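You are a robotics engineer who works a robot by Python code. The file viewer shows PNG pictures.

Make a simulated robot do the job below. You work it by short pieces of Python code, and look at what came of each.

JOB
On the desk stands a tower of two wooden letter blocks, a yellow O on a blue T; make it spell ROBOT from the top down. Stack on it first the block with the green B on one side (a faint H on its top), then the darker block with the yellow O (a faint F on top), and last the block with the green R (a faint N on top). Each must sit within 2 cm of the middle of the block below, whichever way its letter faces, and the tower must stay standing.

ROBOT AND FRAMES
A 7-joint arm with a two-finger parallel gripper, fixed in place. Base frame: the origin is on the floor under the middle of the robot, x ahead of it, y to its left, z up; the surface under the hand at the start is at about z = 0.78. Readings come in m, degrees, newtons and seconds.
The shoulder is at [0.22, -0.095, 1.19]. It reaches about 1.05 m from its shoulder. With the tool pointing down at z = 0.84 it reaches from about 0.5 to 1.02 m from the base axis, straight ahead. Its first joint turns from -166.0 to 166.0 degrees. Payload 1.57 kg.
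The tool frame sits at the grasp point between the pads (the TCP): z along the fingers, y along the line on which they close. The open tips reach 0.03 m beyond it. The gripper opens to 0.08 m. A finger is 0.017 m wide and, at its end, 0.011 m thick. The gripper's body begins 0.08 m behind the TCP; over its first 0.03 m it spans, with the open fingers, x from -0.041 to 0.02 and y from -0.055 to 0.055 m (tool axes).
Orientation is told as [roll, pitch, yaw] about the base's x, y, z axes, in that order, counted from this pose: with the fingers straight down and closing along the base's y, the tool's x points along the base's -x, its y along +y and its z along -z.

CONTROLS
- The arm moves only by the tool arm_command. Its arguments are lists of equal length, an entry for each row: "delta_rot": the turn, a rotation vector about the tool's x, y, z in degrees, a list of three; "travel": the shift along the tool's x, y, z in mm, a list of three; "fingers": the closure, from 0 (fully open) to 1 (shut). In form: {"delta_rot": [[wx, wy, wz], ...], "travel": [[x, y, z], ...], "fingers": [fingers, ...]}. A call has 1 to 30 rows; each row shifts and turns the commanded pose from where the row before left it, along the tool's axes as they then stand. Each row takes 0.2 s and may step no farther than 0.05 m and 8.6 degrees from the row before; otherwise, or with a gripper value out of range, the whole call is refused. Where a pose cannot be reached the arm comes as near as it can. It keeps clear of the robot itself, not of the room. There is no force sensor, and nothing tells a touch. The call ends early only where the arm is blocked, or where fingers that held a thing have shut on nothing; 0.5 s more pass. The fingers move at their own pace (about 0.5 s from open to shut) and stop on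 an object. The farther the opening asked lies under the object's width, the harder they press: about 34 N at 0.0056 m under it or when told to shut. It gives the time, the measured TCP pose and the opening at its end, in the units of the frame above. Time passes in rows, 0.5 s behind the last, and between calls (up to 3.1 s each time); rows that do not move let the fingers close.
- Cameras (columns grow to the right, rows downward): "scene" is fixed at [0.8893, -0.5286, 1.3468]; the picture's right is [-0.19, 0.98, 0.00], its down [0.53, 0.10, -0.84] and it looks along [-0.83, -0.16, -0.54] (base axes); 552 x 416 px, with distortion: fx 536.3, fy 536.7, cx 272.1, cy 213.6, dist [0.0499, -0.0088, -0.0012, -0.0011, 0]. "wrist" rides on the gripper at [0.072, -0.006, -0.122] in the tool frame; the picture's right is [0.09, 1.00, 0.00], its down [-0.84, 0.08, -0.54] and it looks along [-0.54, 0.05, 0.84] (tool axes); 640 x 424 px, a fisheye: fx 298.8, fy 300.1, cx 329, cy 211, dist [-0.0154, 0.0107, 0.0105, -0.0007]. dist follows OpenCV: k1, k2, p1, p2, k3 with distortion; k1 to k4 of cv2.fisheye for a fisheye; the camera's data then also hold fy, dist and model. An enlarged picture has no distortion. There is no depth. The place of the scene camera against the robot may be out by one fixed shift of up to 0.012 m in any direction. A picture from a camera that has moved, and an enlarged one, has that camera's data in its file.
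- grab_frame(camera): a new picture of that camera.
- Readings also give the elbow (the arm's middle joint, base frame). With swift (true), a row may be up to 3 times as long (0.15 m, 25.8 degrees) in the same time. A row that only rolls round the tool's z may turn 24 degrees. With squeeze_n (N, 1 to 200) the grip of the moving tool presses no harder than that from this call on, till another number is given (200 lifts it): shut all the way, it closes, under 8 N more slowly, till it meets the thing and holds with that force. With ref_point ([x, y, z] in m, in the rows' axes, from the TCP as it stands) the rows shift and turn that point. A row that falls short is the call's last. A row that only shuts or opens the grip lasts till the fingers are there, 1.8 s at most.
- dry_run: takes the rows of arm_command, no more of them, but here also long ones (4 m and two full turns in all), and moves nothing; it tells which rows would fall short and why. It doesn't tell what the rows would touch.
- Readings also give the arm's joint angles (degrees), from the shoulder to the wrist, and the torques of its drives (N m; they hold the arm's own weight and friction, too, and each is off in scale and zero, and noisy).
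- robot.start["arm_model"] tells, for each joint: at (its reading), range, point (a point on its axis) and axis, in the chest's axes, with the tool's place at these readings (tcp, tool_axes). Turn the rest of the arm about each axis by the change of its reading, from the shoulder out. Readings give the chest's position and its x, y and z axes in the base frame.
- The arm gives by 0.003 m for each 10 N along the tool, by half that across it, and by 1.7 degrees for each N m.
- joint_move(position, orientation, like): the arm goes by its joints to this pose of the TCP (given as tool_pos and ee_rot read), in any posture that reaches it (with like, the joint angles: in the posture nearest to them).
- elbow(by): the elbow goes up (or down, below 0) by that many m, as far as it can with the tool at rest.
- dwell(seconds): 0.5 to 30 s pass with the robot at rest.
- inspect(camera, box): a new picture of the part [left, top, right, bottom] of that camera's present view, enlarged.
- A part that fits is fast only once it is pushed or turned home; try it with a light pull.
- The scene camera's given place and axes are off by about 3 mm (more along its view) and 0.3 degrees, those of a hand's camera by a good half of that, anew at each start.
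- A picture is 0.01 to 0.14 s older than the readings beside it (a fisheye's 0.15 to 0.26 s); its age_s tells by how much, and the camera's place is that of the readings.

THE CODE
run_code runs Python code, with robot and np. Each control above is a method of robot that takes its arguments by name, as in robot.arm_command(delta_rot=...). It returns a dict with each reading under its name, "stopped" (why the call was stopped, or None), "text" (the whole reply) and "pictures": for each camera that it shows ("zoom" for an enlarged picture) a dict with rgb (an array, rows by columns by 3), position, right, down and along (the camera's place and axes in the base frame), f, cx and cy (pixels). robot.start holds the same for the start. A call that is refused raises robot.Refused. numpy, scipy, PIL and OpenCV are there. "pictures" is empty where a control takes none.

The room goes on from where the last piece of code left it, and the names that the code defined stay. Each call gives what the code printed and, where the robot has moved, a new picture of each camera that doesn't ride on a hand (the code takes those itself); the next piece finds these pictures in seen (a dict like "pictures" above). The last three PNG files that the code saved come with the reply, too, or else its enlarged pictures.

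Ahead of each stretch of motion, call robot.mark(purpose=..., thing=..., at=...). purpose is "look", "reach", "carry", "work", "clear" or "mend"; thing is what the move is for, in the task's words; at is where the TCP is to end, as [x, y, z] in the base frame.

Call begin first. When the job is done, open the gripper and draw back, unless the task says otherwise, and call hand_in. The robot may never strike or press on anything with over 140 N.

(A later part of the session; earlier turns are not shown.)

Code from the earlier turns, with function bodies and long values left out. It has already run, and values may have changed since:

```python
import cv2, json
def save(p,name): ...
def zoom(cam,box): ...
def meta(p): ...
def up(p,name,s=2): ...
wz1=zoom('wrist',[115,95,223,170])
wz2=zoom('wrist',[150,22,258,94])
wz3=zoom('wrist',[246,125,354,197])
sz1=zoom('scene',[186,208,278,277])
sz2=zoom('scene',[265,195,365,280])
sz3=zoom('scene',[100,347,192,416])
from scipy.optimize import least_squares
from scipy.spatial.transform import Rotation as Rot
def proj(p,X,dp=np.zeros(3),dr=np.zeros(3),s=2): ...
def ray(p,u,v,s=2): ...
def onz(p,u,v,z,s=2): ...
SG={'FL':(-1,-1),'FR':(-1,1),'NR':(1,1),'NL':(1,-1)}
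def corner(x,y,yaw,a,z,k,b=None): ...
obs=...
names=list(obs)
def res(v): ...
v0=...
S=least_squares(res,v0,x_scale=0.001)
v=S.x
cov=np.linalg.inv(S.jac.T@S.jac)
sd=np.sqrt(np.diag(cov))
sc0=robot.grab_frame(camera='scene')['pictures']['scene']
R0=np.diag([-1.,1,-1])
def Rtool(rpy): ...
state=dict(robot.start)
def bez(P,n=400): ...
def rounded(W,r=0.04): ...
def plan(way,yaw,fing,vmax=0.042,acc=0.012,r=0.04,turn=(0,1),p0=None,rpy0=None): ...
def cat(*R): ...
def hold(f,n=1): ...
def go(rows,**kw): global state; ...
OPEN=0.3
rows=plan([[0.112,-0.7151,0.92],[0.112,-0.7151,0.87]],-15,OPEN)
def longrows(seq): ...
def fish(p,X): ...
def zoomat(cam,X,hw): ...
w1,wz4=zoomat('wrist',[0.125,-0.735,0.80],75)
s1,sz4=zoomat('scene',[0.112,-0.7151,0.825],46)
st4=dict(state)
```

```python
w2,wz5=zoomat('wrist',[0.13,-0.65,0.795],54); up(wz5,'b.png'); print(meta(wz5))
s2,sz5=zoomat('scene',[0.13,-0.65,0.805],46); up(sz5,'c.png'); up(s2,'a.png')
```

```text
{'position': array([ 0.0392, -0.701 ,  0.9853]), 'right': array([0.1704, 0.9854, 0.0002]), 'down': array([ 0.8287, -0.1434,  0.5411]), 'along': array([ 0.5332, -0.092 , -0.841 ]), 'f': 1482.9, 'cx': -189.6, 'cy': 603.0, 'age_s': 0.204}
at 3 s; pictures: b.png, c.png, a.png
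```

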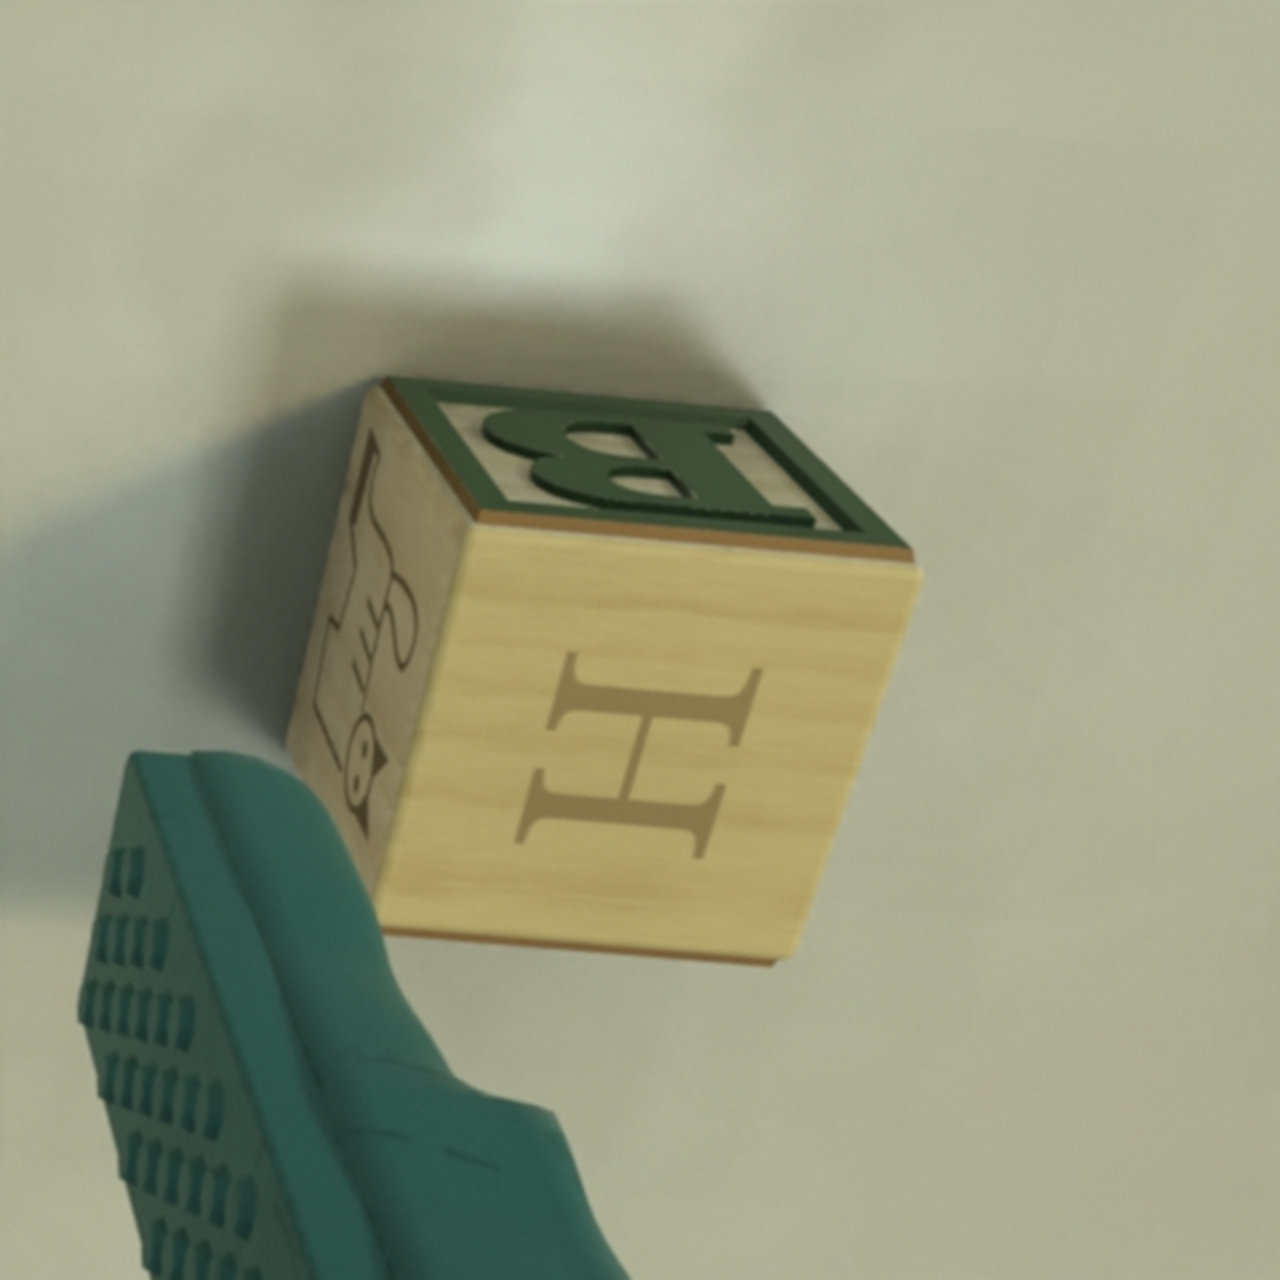

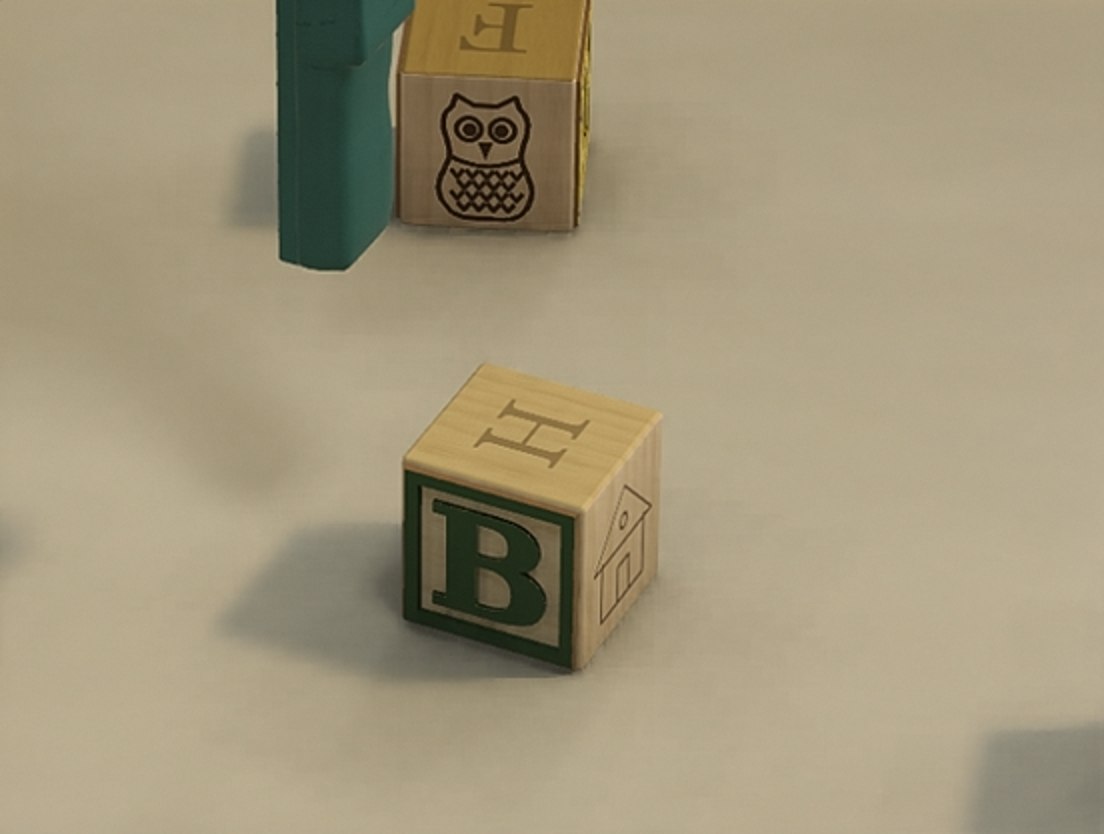

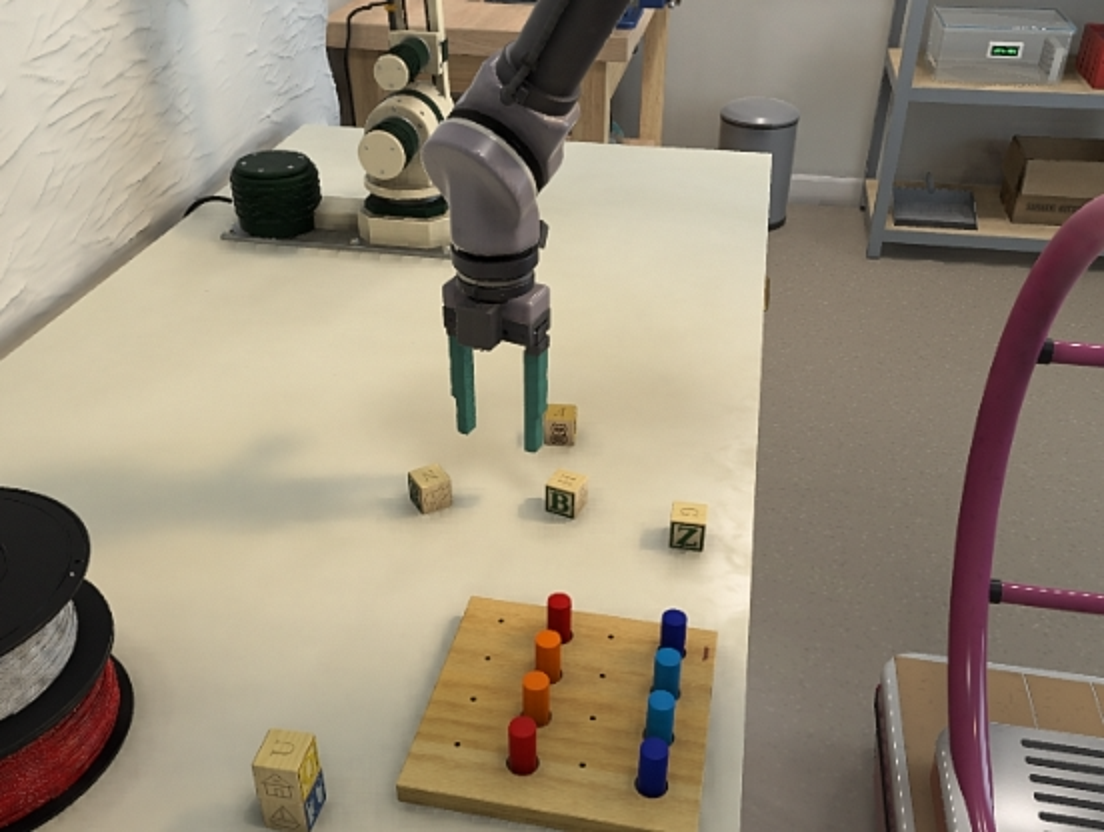

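```python
obs['B2']=[(sz5,'s',{'FL1':(484,362),'FR1':(664,411),'NR1':(584,511),'NL1':(402,460),'NL0':(403,619),'NR0':(580,673),'FR0':(658,570)}),
 (wz5,'w',{'FL1':(471,516),'FR1':(927,558),'NR1':(794,965),'NL1':(372,932),'FL0':(372,382)})]
obs['R'].append((wz4,'w',{'NR1':(556,960),'NL1':(384,1152),'NR0':(588,800)}))
pts=[]  # known points
Rt=Rtool(st4['ee_rot']); tp=np.array(st4['tool_pos'])
for loc,uv in [((-.0085,-.028,.03),(343,393)),((.0085,-.028,.03),(396,341)),((-.0085,.028,.03),(687,489))]:
    print(proj(sz4,tp+Rt@loc,v[3:6],v[6:9]),uv)
for p,loc,uv in [(wz4,(.0085,-.028,.03),(470,526)),(wz5,(.0085,.028,.03),(130,752)),(wz5,(-.0085,.028,.03),(78,1010))]:
    print(proj(p,tp+Rt@loc),uv)
def camM(p): return np.array([p['right'],p['down'],p['along']]).T
def fit(verbose=False):
    global F
    names=list(obs); keys=sorted({tuple(p['position']) for n in names for p,c,d in obs[n] if c=='w'}); N=15+3*len(names)
    def res(v):
        zt,a,h=v[:3]; dps=v[3:6]; drs=v[6:9]; dpw=v[9:12]; drw=v[12:15]; out=[]
        for i,n in enumerate(names):
            x,y,yaw=v[15+3*i:18+3*i]
            for p,c,d in obs[n]:
                if c=='s': e=(dps,drs)
                else:
                    j=N+6*keys.index(tuple(p['position'])); e=(camM(p)@dpw+v[j:j+3],camM(p)@drw+v[j+3:j+6])
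                for k,uv in d.items():
                    X=corner(x,y,yaw,a,zt+h*int(k[2]),k[:2]); sig=0.0004*2*p['f']/np.linalg.norm(X-p['position'])
                    out+=list((proj(p,X,*e)[0]-uv)/sig)
        out+=list(dps/0.007)+list(drs/np.radians(.3))+list(dpw/0.002)+list(drw/np.radians(.2))+[(zt-0.78)/0.01]
        out+=list((v[N:].reshape(-1,6)/np.r_[[0.0006]*3,[np.radians(.08)]*3]).ravel())
        return np.array(out)
    v0=[0.78,0.0286,0.0286]+[0]*12
    for n in names:
        p,c,d=obs[n][0]; X=onz(p,*np.mean(list(d.values()),0),0.78+0.0286*np.mean([int(k[2]) for k in d])); v0+=[X[0],X[1],0]
    S=least_squares(res,v0+[0]*6*len(keys),x_scale=0.001); v=S.x; sd=np.sqrt(np.diag(np.linalg.inv(S.jac.T@S.jac)))
    print('zt,a,h',v[:3],sd[:3]); print('scene',v[3:6],np.degrees(v[6:9]),'wrist',v[9:12],np.degrees(v[12:15]),'rms',np.sqrt(np.mean(S.fun**2)))
    F={'v':v}
    for i,n in enumerate(names): F[n]=np.r_[v[15+3*i:17+3*i],np.degrees(v[17+3*i])]; print(n,F[n],sd[15+3*i:17+3*i])
    if verbose: print(S.fun.round(1))
    return v
v=fit()
for loc,uv in [((-.0085,-.028,.03),(343,393)),((.0085,-.028,.03),(396,341)),((-.0085,.028,.03),(687,489))]:
    print(proj(sz4,tp+Rt@loc,v[3:6],v[6:9]),uv)
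r=robot.grab_frame(camera='scene'); print(r.keys(), r['text'])
```

```text
[[358.5824 381.6842]] (343, 393)
[[414.0327 326.8228]] (396, 341)
[[695.3479 473.7804]] (687, 489)
[[498.1982 502.6725]] (470, 526)
[[149.2013 720.6571]] (130, 752)
[[ 94.0878 991.1751]] (78, 1010)
zt,a,h [0.7805 0.0286 0.0286] [0.0023 0.0001 0.0002]
scene [-0.0043  0.0024  0.0025] [ 0.1144  0.1319 -0.0321] wrist [ 0.0006  0.0003 -0.    ] [ 0.0596 -0.1221  0.0388] rms 0.6388076897188159
B [  0.1109  -0.7138 -15.0834] [0.002 0.002]
R [ 0.1447 -0.7695 40.3048] [0.0021 0.002 ]
O [ 0.0185 -0.675   5.8131] [0.0019 0.0019]
G [ 0.1548 -0.541   0.3868] [0.0021 0.002 ]
U [ 0.4771 -0.7624  0.7438] [0.0028 0.0024]
T [ 0.4774 -0.7614 -0.9542] [0.0028 0.0024]
B2 [  0.1284  -0.6496 -14.643 ] [0.002  0.0019]
[[348.2496 391.6964]] (343, 393)
[[403.9532 336.4657]] (396, 341)
[[685.9768 484.0329]] (687, 489)
dict_keys(['stopped', 'text', 'taken', 'pictures']) taken
at 3 s; pictures: none, as the robot has not moved
```

```python
robot.mark(purpose='reach',thing='block with the green B',at=[0.128,-0.649,0.818])
go(plan([[0.128,-0.649,0.864],[0.128,-0.649,0.818]],-14.7,OPEN,r=0.02,vmax=0.025,acc=0.008))
w3,wz6=zoomat('wrist',[0.128,-0.649,0.80],75); up(wz6,'b.png'); print(meta(wz6))
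s3,sz6=zoomat('scene',[0.128,-0.649,0.80],46); up(sz6,'c.png'); st6=dict(state)
```

```text
8 rows; stopped: None
t: 5.2
tool_pos: [0.1289, -0.6493, 0.8202]
ee_rot: [0.0, 0.2, -14.6]
width: 0.0561
joint angles: [96.2, 57.1, -4.2, 102.4, 3.8, 23.9, -99.1]
joint torques: [-0.46, -31.5, -1.0, -3.23, -0.12, -0.14, -0.29]
elbow: [0.177, -0.4787, 1.3917]
joints allow a turn about the tool's z of: [340.0, -120.0]
chest position: [0.2207, -0.0027, 1.1888]
chest axes: [[1.0, 0.0001, -0.0005], [-0.0001, 1.0, 0.002], [0.0005, -0.002, 1.0]]
{'position': array([ 0.0574, -0.6379,  0.9386]), 'right': array([ 0.1631,  0.9866, -0.0002]), 'down': array([ 0.831 , -0.1373,  0.539 ]), 'along': array([ 0.5318, -0.0881, -0.8423]), 'f': 1194.7, 'cx': 315.3, 'cy': 442.4, 'age_s': 0.182}
at 5 s; pictures: scene, b.png, c.png
```

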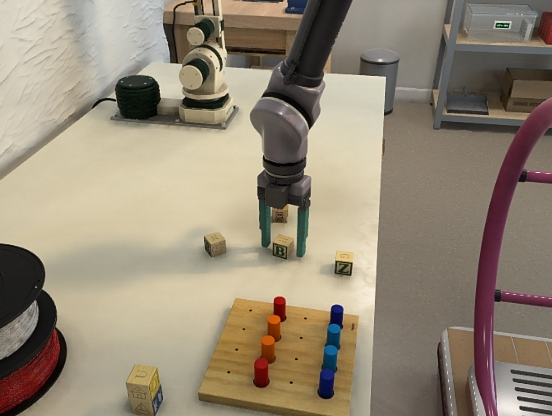

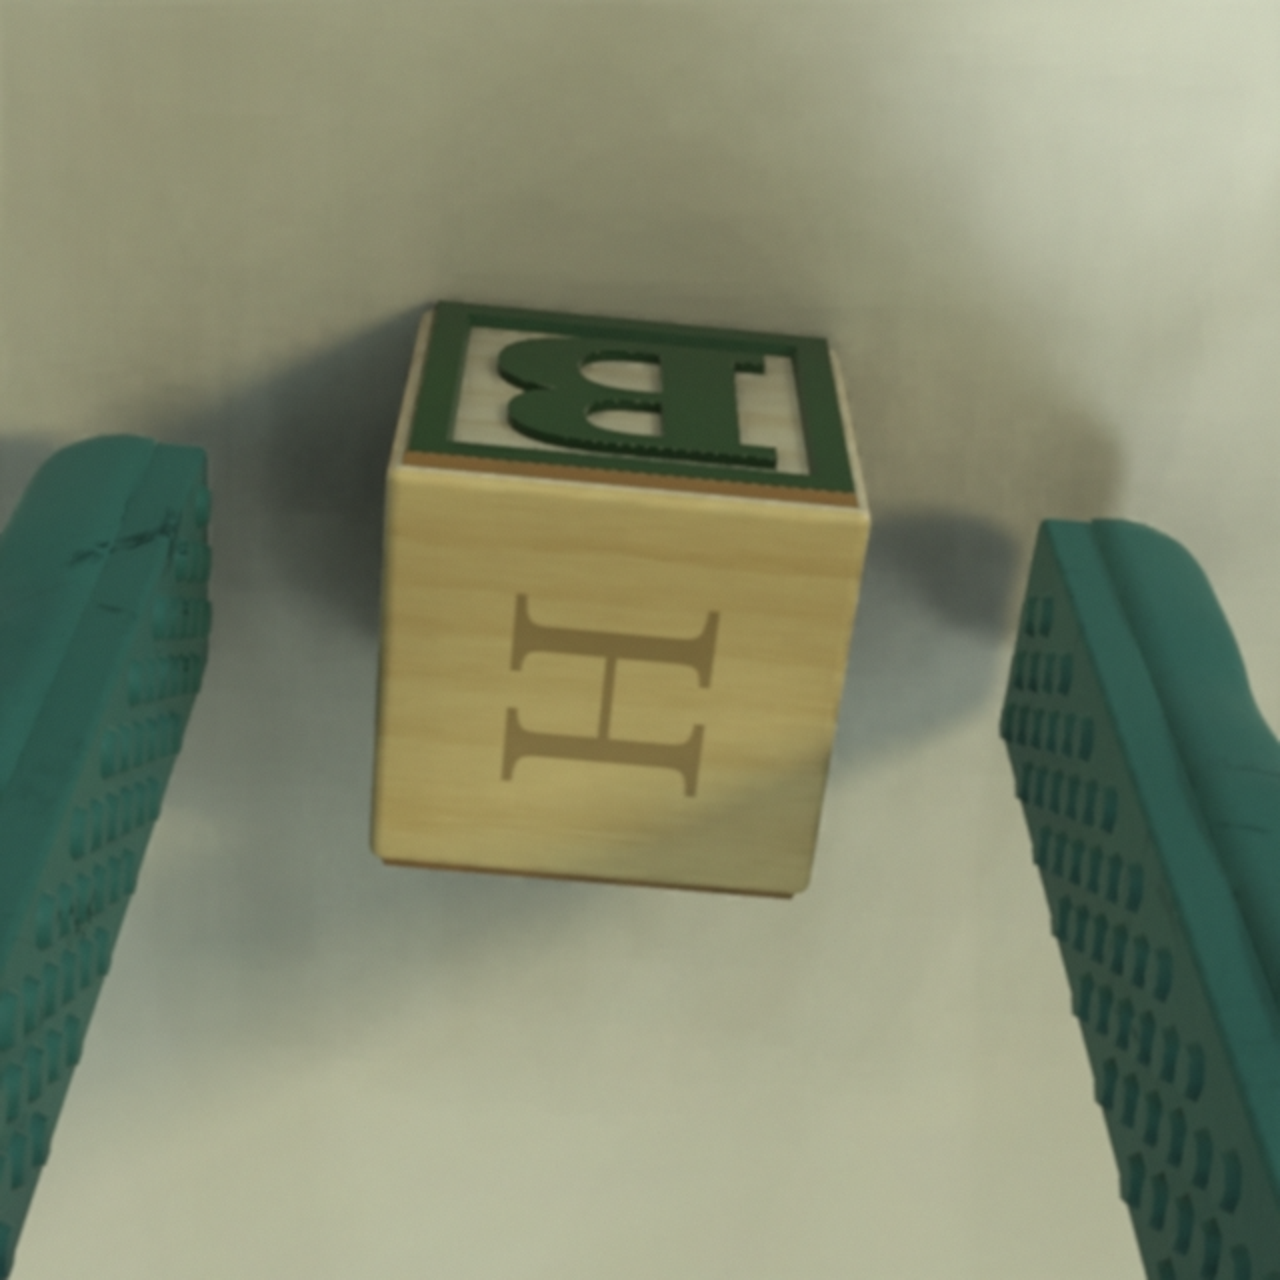

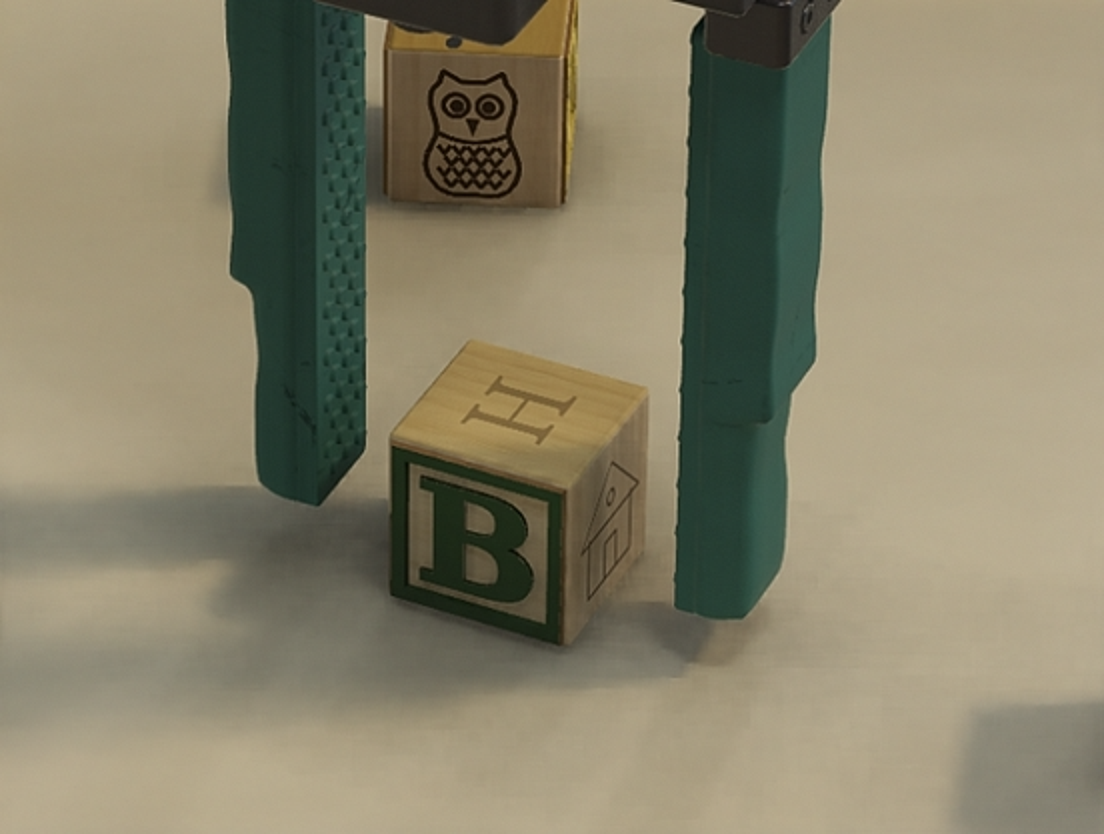

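```python
obs['B2'].append((wz6,'w',{'FL1':(388,460),'FR1':(872,503),'NR1':(807,897),'NL1':(369,860),'FL0':(426,305),'FR0':(837,343)}))
go(hold(1),squeeze_n=20)
assert 0.022<state['width']<0.032
robot.mark(purpose='carry',thing='block with the green B',at=[0.477,-0.762,0.877])
go(plan([[0.129,-0.6493,0.915],[0.477,-0.762,0.925],[0.477,-0.762,0.897]],0.5,1,r=[0.065,0.03],p0=[0.1286,-0.6493,0.8194],rpy0=[0,0.1,-14.6],turn=(0.1,0.9)))
w4,wz7=zoomat('wrist',[0.477,-0.762,0.855],75); up(wz7,'b.png'); print(meta(wz7))
s4,sz7=zoomat('scene',[0.477,-0.762,0.85],56); up(sz7,'c.png'); st7=dict(state)
```

```text
1 rows; stopped: None
t: 7.3
tool_pos: [0.1285, -0.6496, 0.8202]
ee_rot: [-0.2, 0.0, -14.8]
width: 0.0289
joint angles: [96.2, 57.1, -4.2, 102.5, 3.9, 23.6, -99.0]
joint torques: [-0.35, -30.29, -1.08, -3.54, -0.25, 0.0, -0.4]
elbow: [0.1733, -0.4751, 1.3904]
joints allow a turn about the tool's z of: [340.0, -120.0]
chest position: [0.2207, -0.0027, 1.1888]
chest axes: [[1.0, 0.0, -0.0005], [0.0, 1.0, 0.002], [0.0005, -0.002, 1.0]]
15 rows; stopped: None
t: 11.3
tool_pos: [0.477, -0.7652, 0.8959]
ee_rot: [-0.1, -0.3, 0.5]
width: 0.0289
joint angles: [66.0, 62.4, -5.8, 70.5, -7.2, 54.9, -88.7]
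joint torques: [-0.63, -36.05, -1.66, -6.61, -0.24, 0.02, -0.38]
elbow: [0.3803, -0.4655, 1.356]
joints allow a turn about the tool's z of: [310.0, -100.0]
chest position: [0.2211, -0.0028, 1.1887]
chest axes: [[1.0, 0.0, -0.0008], [0.0, 1.0, 0.0021], [0.0008, -0.0021, 1.0]]
{'position': array([ 0.4039, -0.7728,  1.0186]), 'right': array([-0.0996,  0.9951, -0.0012]), 'down': array([0.8332, 0.0841, 0.5466]), 'along': array([ 0.544 ,  0.0534, -0.8374]), 'f': 1172.3, 'cx': 293.1, 'cy': 523.6, 'age_s': 0.185}
at 11 s; pictures: scene, b.png, c.png
```

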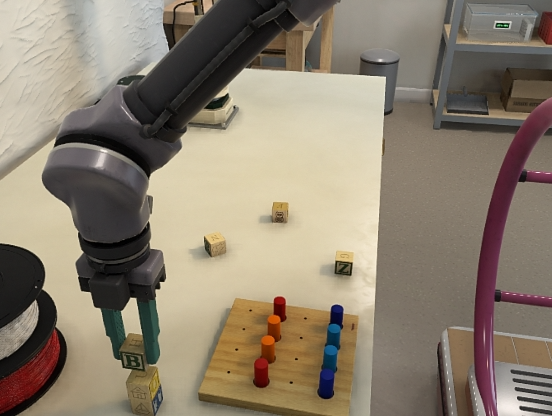

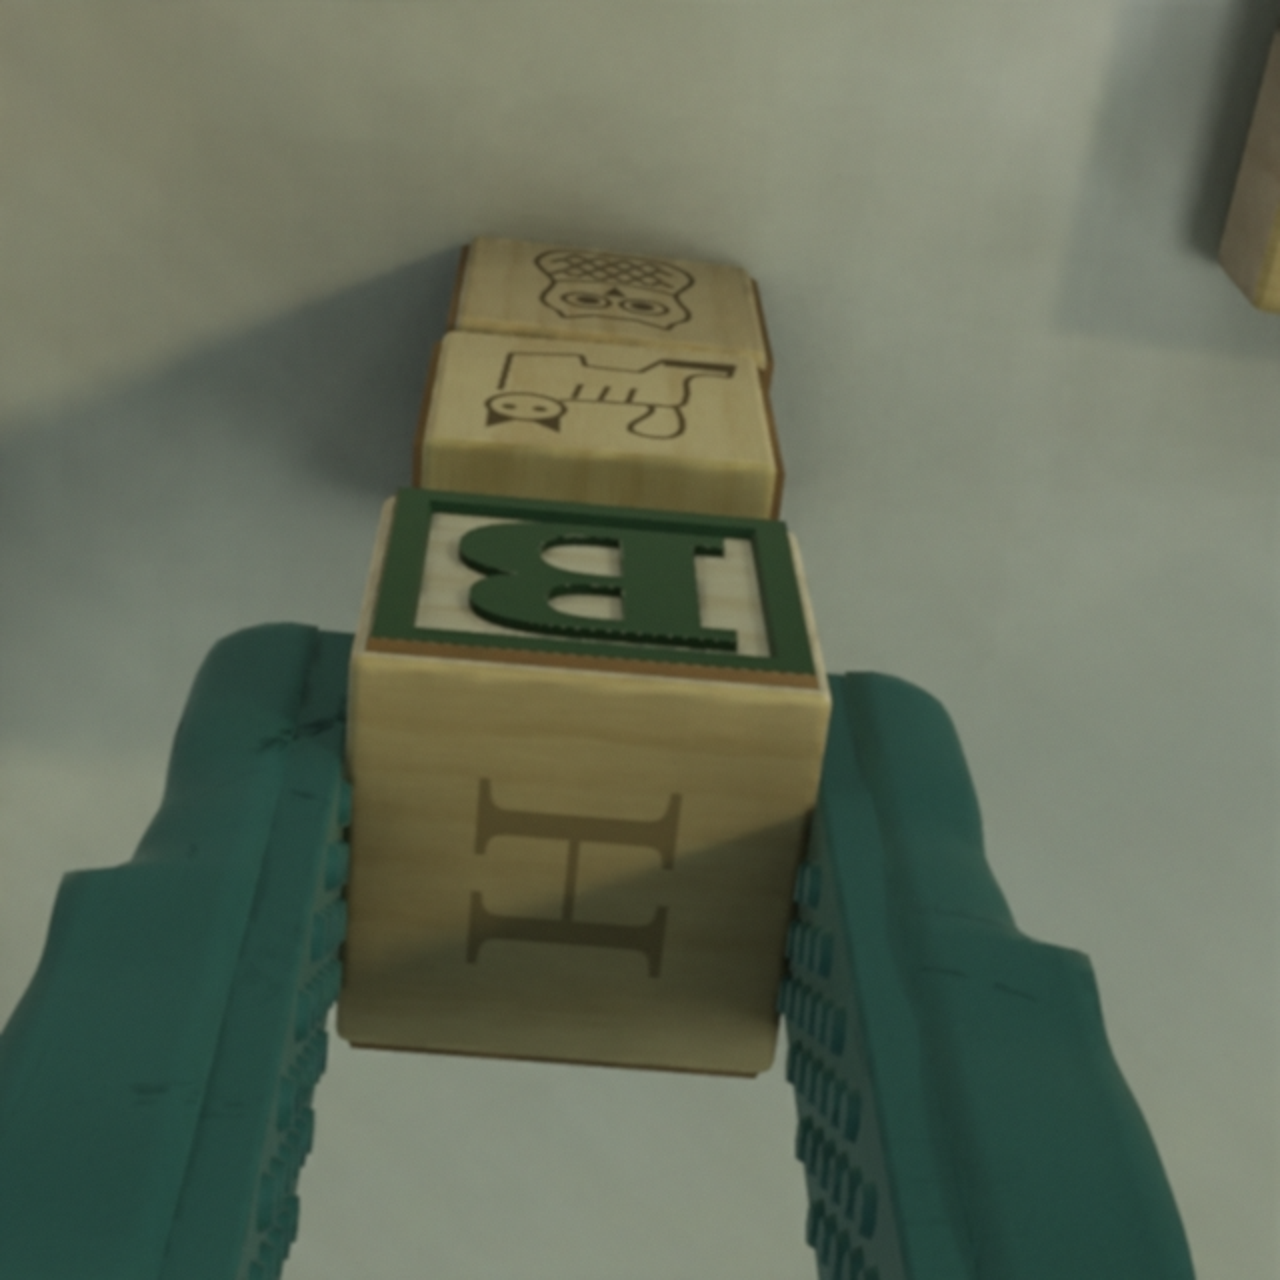

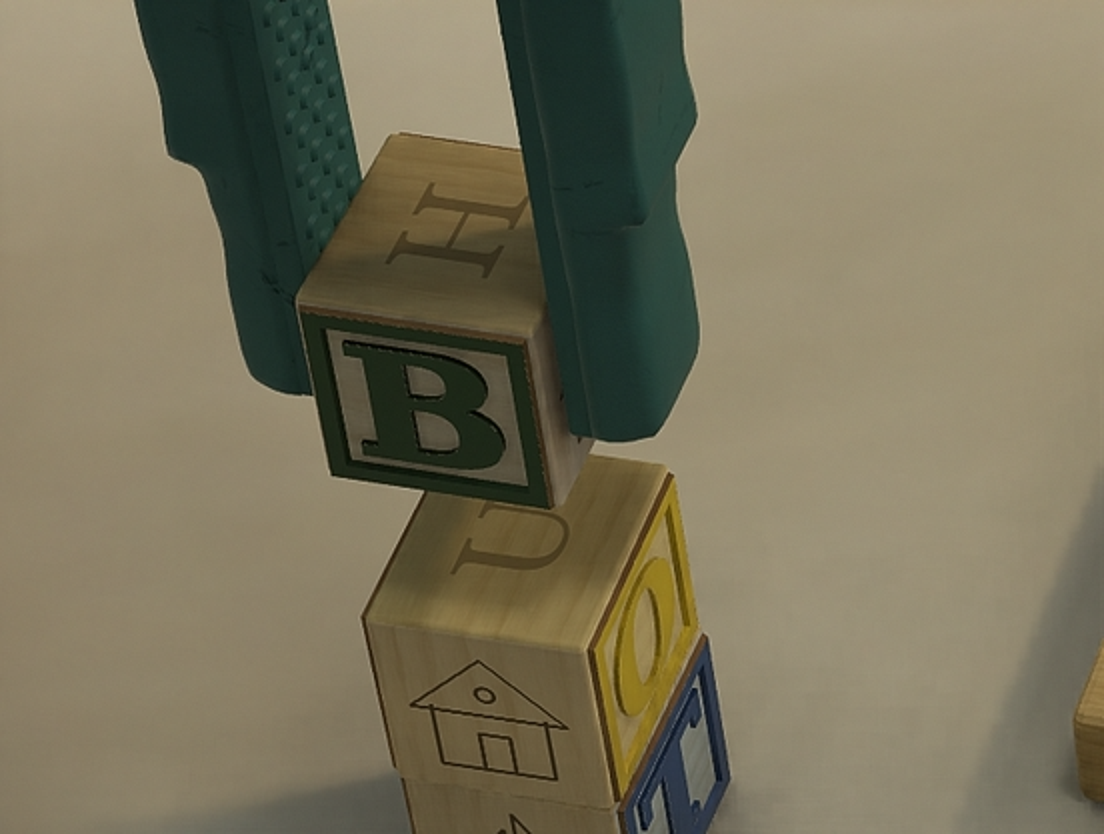

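```python
obs['U']+= [(wz7,'w',{'FL2':(417,440),'FR2':(783,471),'FL1':(437,330),'FR1':(767,361)}),(sz7,'s',{'FR2':(673,466),'NR2':(590,654),'NL2':(360,617),'NL1':(394,775),'NR1':(618,808)})]
obs['T']+= [(wz7,'w',{'FL0':(465,236),'FR0':(755,266),'FL1':(447,330),'FR1':(773,363)})]
v=fit()
def rel(blocks,a=0.0286):
    # blocks: name -> (z of level 0 guess, observations); free x,y,z,yaw each; the scene camera may shift
    ns=list(blocks)
    def res(u):
        out=[]
        for i,n in enumerate(ns):
            x,y,z,yaw=u[6+4*i:10+4*i]
            for p,c,d in blocks[n][1]:
                e=(v[3:6]+u[:3],v[6:9]) if c=='s' else (camM(p)@v[9:12],camM(p)@v[12:15]+u[3:6])
                for k,uv in d.items():
                    X=corner(x,y,yaw,a,z+a*int(k[2]),k[:2]); sig=0.0003*2*p['f']/np.linalg.norm(X-p['position'])
                    out+=list((proj(p,X,*e)[0]-uv)/sig)
        return np.r_[out,u[:3]/0.002,u[3:6]/np.radians(.2)]
    u0=[0]*6
    for n in ns:
        p,c,d=blocks[n][1][0]; X=onz(p,*np.mean(list(d.values()),0),blocks[n][0]+a*np.mean([int(k[2]) for k in d])); u0+=[X[0],X[1],blocks[n][0],0]
    S=least_squares(res,u0,x_scale=0.001); u=S.x; o={}
    for i,n in enumerate(ns): o[n]=np.r_[u[6+4*i:9+4*i],np.degrees(u[9+4*i])]; print(n,o[n])
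    print('rms',np.sqrt(np.mean(S.fun**2)),u[:3],np.degrees(u[3:6])); return o
o=rel({'held':(0.858,[(wz7,'w',{'FL1':(353,647),'FR1':(832,686),'NR1':(772,1078),'NL1':(335,1044),'FL0':(387,491),'FR0':(795,526)}),(sz7,'s',{'FL1':(393,131),'NL1':(294,302),'NR1':(532,338),'NL0':(328,477),'NR0':(557,511)})]),'U':(0.78,obs['U']),'T':(0.78,obs['T'])})
print('needed shift',o['U']+[0,0,2*0.0286,0]-o['held'])
```

```text
zt,a,h [0.7788 0.0288 0.0289] [0.0021 0.0001 0.0001]
scene [0.0025 0.0016 0.0047] [ 0.1522  0.1463 -0.1692] wrist [ 0.0021  0.0011 -0.    ] [-0.0015 -0.1938  0.0921] rms 0.7281167303721394
B [  0.1118  -0.7138 -15.1921] [0.0017 0.0018]
R [ 0.1458 -0.7698 40.1889] [0.0017 0.0019]
O [ 0.0189 -0.6745  5.7031] [0.0017 0.0018]
G [ 0.1563 -0.5398  0.2994] [0.0017 0.0018]
U [ 0.4807 -0.7634  0.567 ] [0.0018 0.0019]
T [ 0.4806 -0.7626 -0.5902] [0.0018 0.0019]
B2 [  0.1294  -0.6491 -14.8805] [0.0017 0.0018]
held [ 0.4768 -0.7641  0.8606  0.0298]
U [ 0.48   -0.762   0.7832  0.7769]
T [ 0.4797 -0.7613  0.7825 -0.6049]
rms 1.0236239168240426 [-0.0041 -0.0005 -0.0005] [ 0.4946 -0.0252 -0.064 ]
needed shift [ 0.0033  0.002  -0.0202  0.747 ]
at 11 s; pictures: none, as the robot has not moved
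```

```python
p=np.array(state['tool_pos']); d=np.array([0.0032,0.0023,-0.0203])
robot.mark(purpose='carry',thing='block with the green B',at=(p+d).round(4).tolist())
go(plan([p+[d[0],d[1],-0.011],p+d],0.7,1,r=0.005,vmax=0.006,acc=0.003,rpy0=[0,-0.25,0.5]))
w5,wz8=zoomat('wrist',[0.48,-0.762,0.845],60); up(wz8,'b.png'); print(meta(wz8))
s5,sz8=zoomat('scene',[0.48,-0.762,0.84],46); up(sz8,'c.png')
```

```text
6 rows; stopped: None
t: 12.9
tool_pos: [0.4795, -0.761, 0.8769]
ee_rot: [-0.1, 0.2, 0.3]
width: 0.0289
joint angles: [64.8, 64.2, -7.0, 70.3, -5.6, 53.5, -88.3]
joint torques: [-1.75, -33.25, -1.73, -5.82, -0.15, -0.14, -0.31]
elbow: [0.3902, -0.4672, 1.3456]
joints allow a turn about the tool's z of: [310.0, -100.0]
chest position: [0.221, -0.0026, 1.1888]
chest axes: [[1.0, 0.0001, -0.0007], [-0.0001, 1.0, 0.0019], [0.0007, -0.0019, 1.0]]
{'position': array([ 0.4081, -0.7683,  0.9988]), 'right': array([-0.0991,  0.9951, -0.0015]), 'down': array([0.8378, 0.0842, 0.5396]), 'along': array([ 0.537 ,  0.0522, -0.8419]), 'f': 1509.5, 'cx': 331.0, 'cy': 534.3, 'age_s': 0.186}
at 13 s; pictures: scene, b.png, c.png
```

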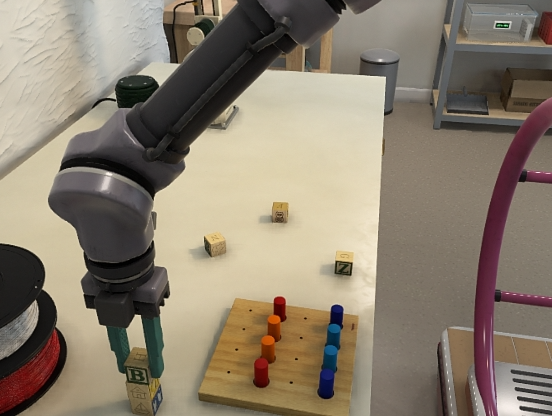

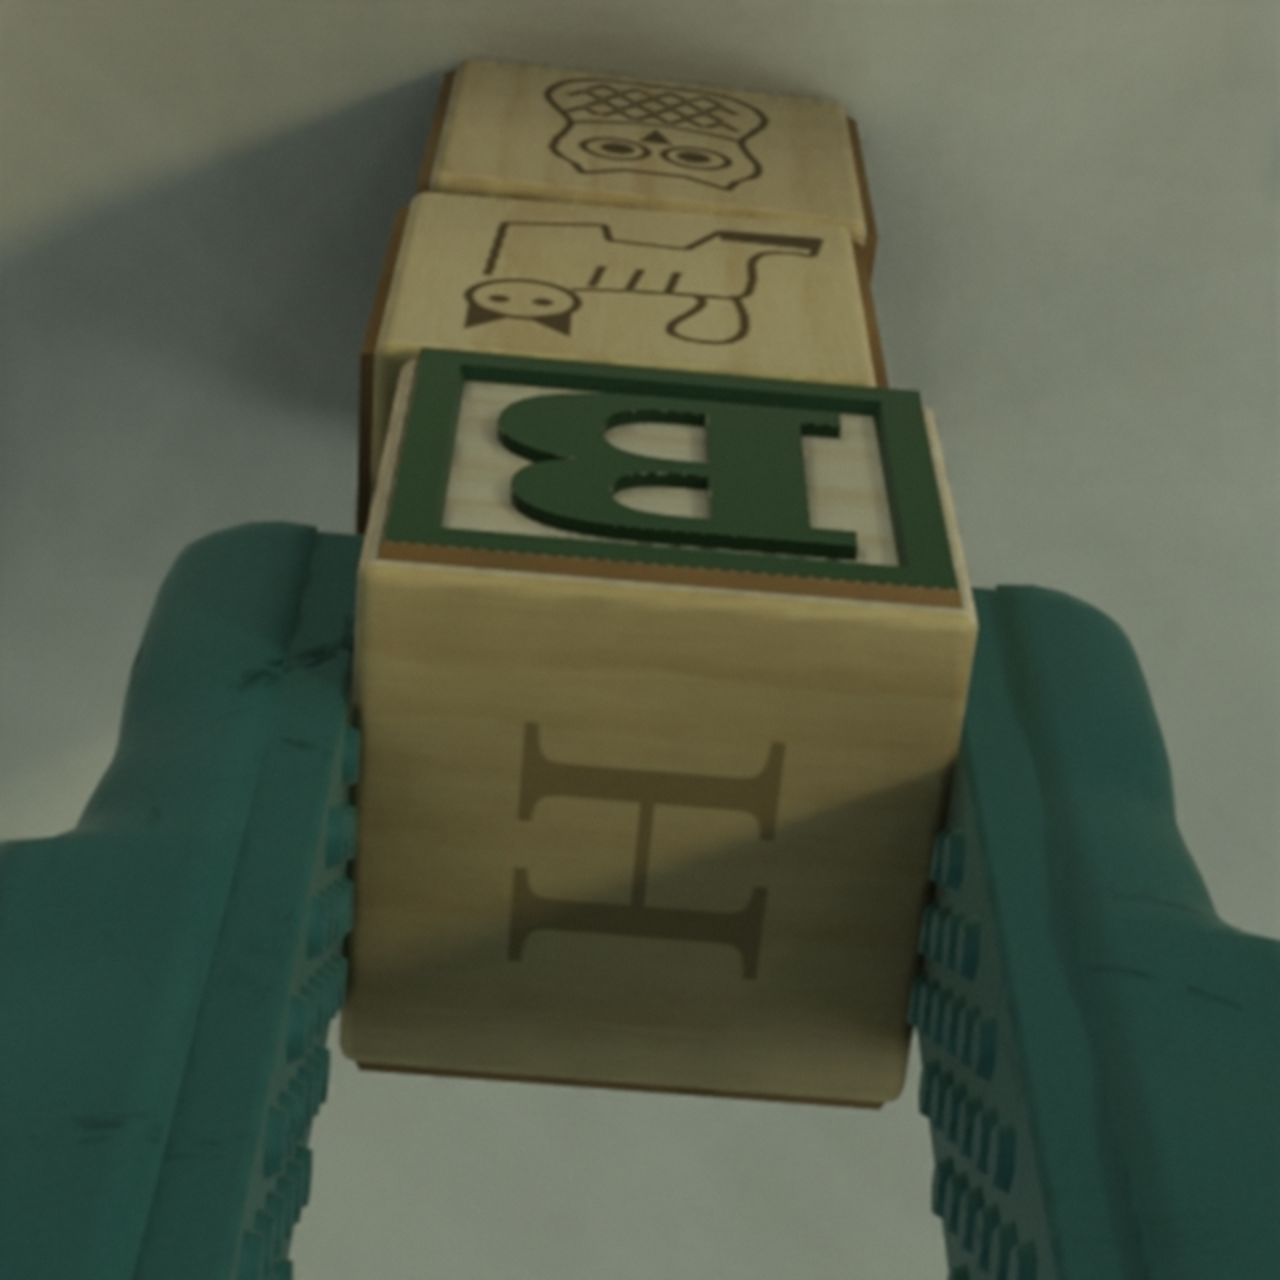

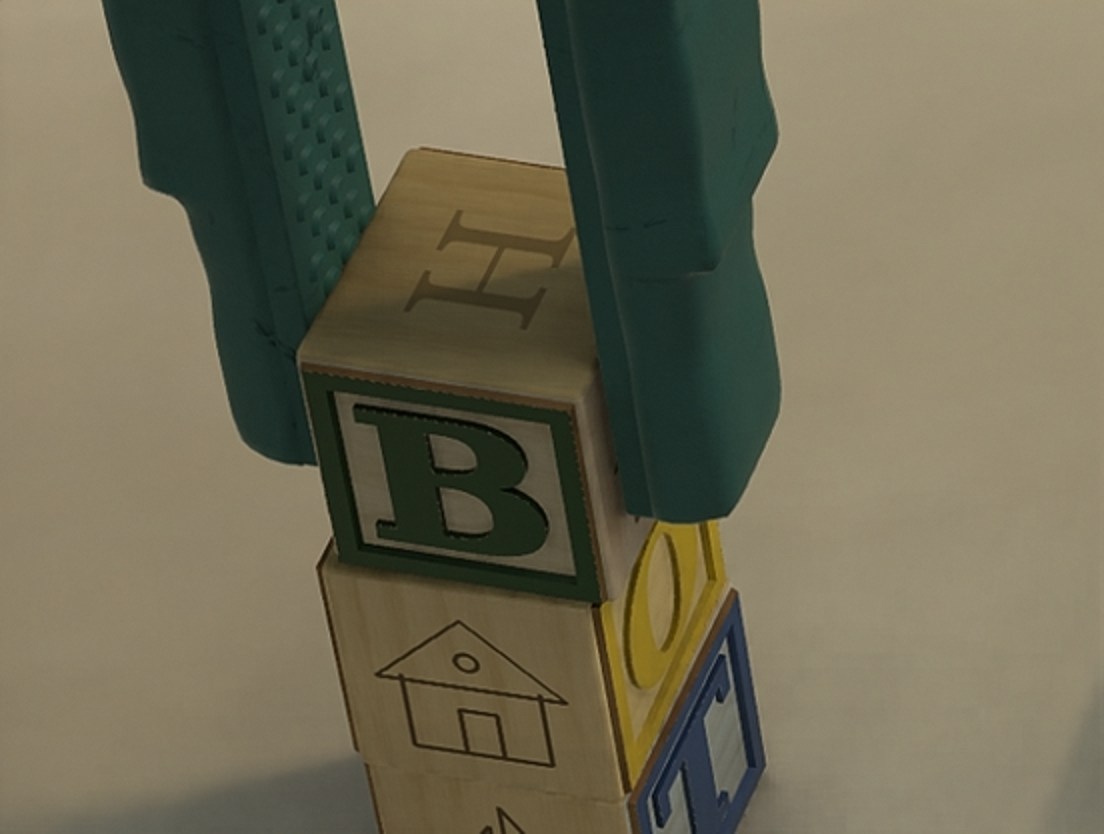

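```python
Bt=[(wz8,'w',{'FL1':(362,553),'FR1':(978,604),'NR1':(902,1110),'NL1':(339,1066),'FL0':(404,352),'FR0':(932,397)}),(sz8,'s',{'FL1':(410,146),'NL1':(296,361),'NR1':(579,404),'NL0':(335,563),'NR0':(605,604)})]
obs['U']+=[(wz8,'w',{'FL2':(362,343),'FL1':(399,191),'FR1':(862,233)}),(sz8,'s',{'NL2':(315,566),'NL1':(354,759),'NR1':(628,800)})]
o=rel({'held':(0.838,Bt),'U':(0.78,obs['U'][-2:]+obs['U'][:1])}); g=o['U']+[0,0,2*0.0286,0]-o['held']; print('needed shift',g)
if abs(g[2])<0.001:
    p=np.array(state['tool_pos'])
    robot.mark(purpose='clear',thing='block with the green B',at=[0.48,-0.761,0.925])
    go(hold(OPEN))
    robot.mark(purpose='reach',thing='darker block with the yellow O',at=[0.0185,-0.675,0.819])
    go(plan([[p[0],p[1],0.95],[0.0185,-0.675,0.92],[0.0185,-0.675,0.86]],5.7,OPEN,r=[0.04,0.05],p0=p,turn=(0.1,0.9)))
    w6,wz9=zoomat('wrist',[0.0185,-0.675,0.80],70); up(wz9,'b.png'); print(meta(wz9))
    s6,sz9=zoomat('scene',[0.48,-0.762,0.84],46); up(sz9,'c.png')
```

```text
held [ 0.4794 -0.7603  0.8402  0.1747]
U [ 0.4797 -0.7622  0.7822  0.5726]
rms 0.9808811248370217 [-0.0034  0.0002 -0.0002] [ 0.2375  0.0889 -0.0828]
needed shift [ 0.0003 -0.0019 -0.0008  0.3979]
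1 rows; stopped: None
t: 14.3
tool_pos: [0.48, -0.7612, 0.877]
ee_rot: [-0.1, 0.2, 0.9]
width: 0.0561
joint angles: [64.8, 64.2, -7.0, 70.3, -5.9, 53.6, -88.6]
joint torques: [-1.22, -36.05, -2.15, -6.07, -0.26, 0.08, -0.28]
elbow: [0.3899, -0.4664, 1.3456]
joints allow a turn about the tool's z of: [310.0, -100.0]
chest position: [0.2211, -0.0027, 1.1887]
chest axes: [[1.0, 0.0, -0.0008], [0.0, 1.0, 0.0021], [0.0008, -0.0021, 1.0]]
17 rows; stopped: None
t: 18.3
tool_pos: [0.0183, -0.6728, 0.8612]
ee_rot: [0.3, -0.1, 5.5]
width: 0.0561
joint angles: [108.2, 56.0, -1.5, 93.7, -6.6, 35.4, -125.7]
joint torques: [-0.73, -32.77, -1.09, -4.37, -0.14, -0.11, -0.3]
elbow: [0.098, -0.4595, 1.3997]
joints allow a turn about the tool's z of: [360.0, -80.0]
chest position: [0.2206, -0.0026, 1.1888]
chest axes: [[1.0, -0.0001, -0.0004], [0.0001, 1.0, 0.002], [0.0004, -0.002, 1.0]]
{'position': array([-0.0533, -0.6886,  0.982 ]), 'right': array([-0.1856,  0.9826,  0.0061]), 'down': array([0.8257, 0.1526, 0.5431]), 'along': array([ 0.5327,  0.1058, -0.8397]), 'f': 1252.2, 'cx': 329.4, 'cy': 586.1, 'age_s': 0.189}
at 18 s; pictures: scene, b.png, c.png
```

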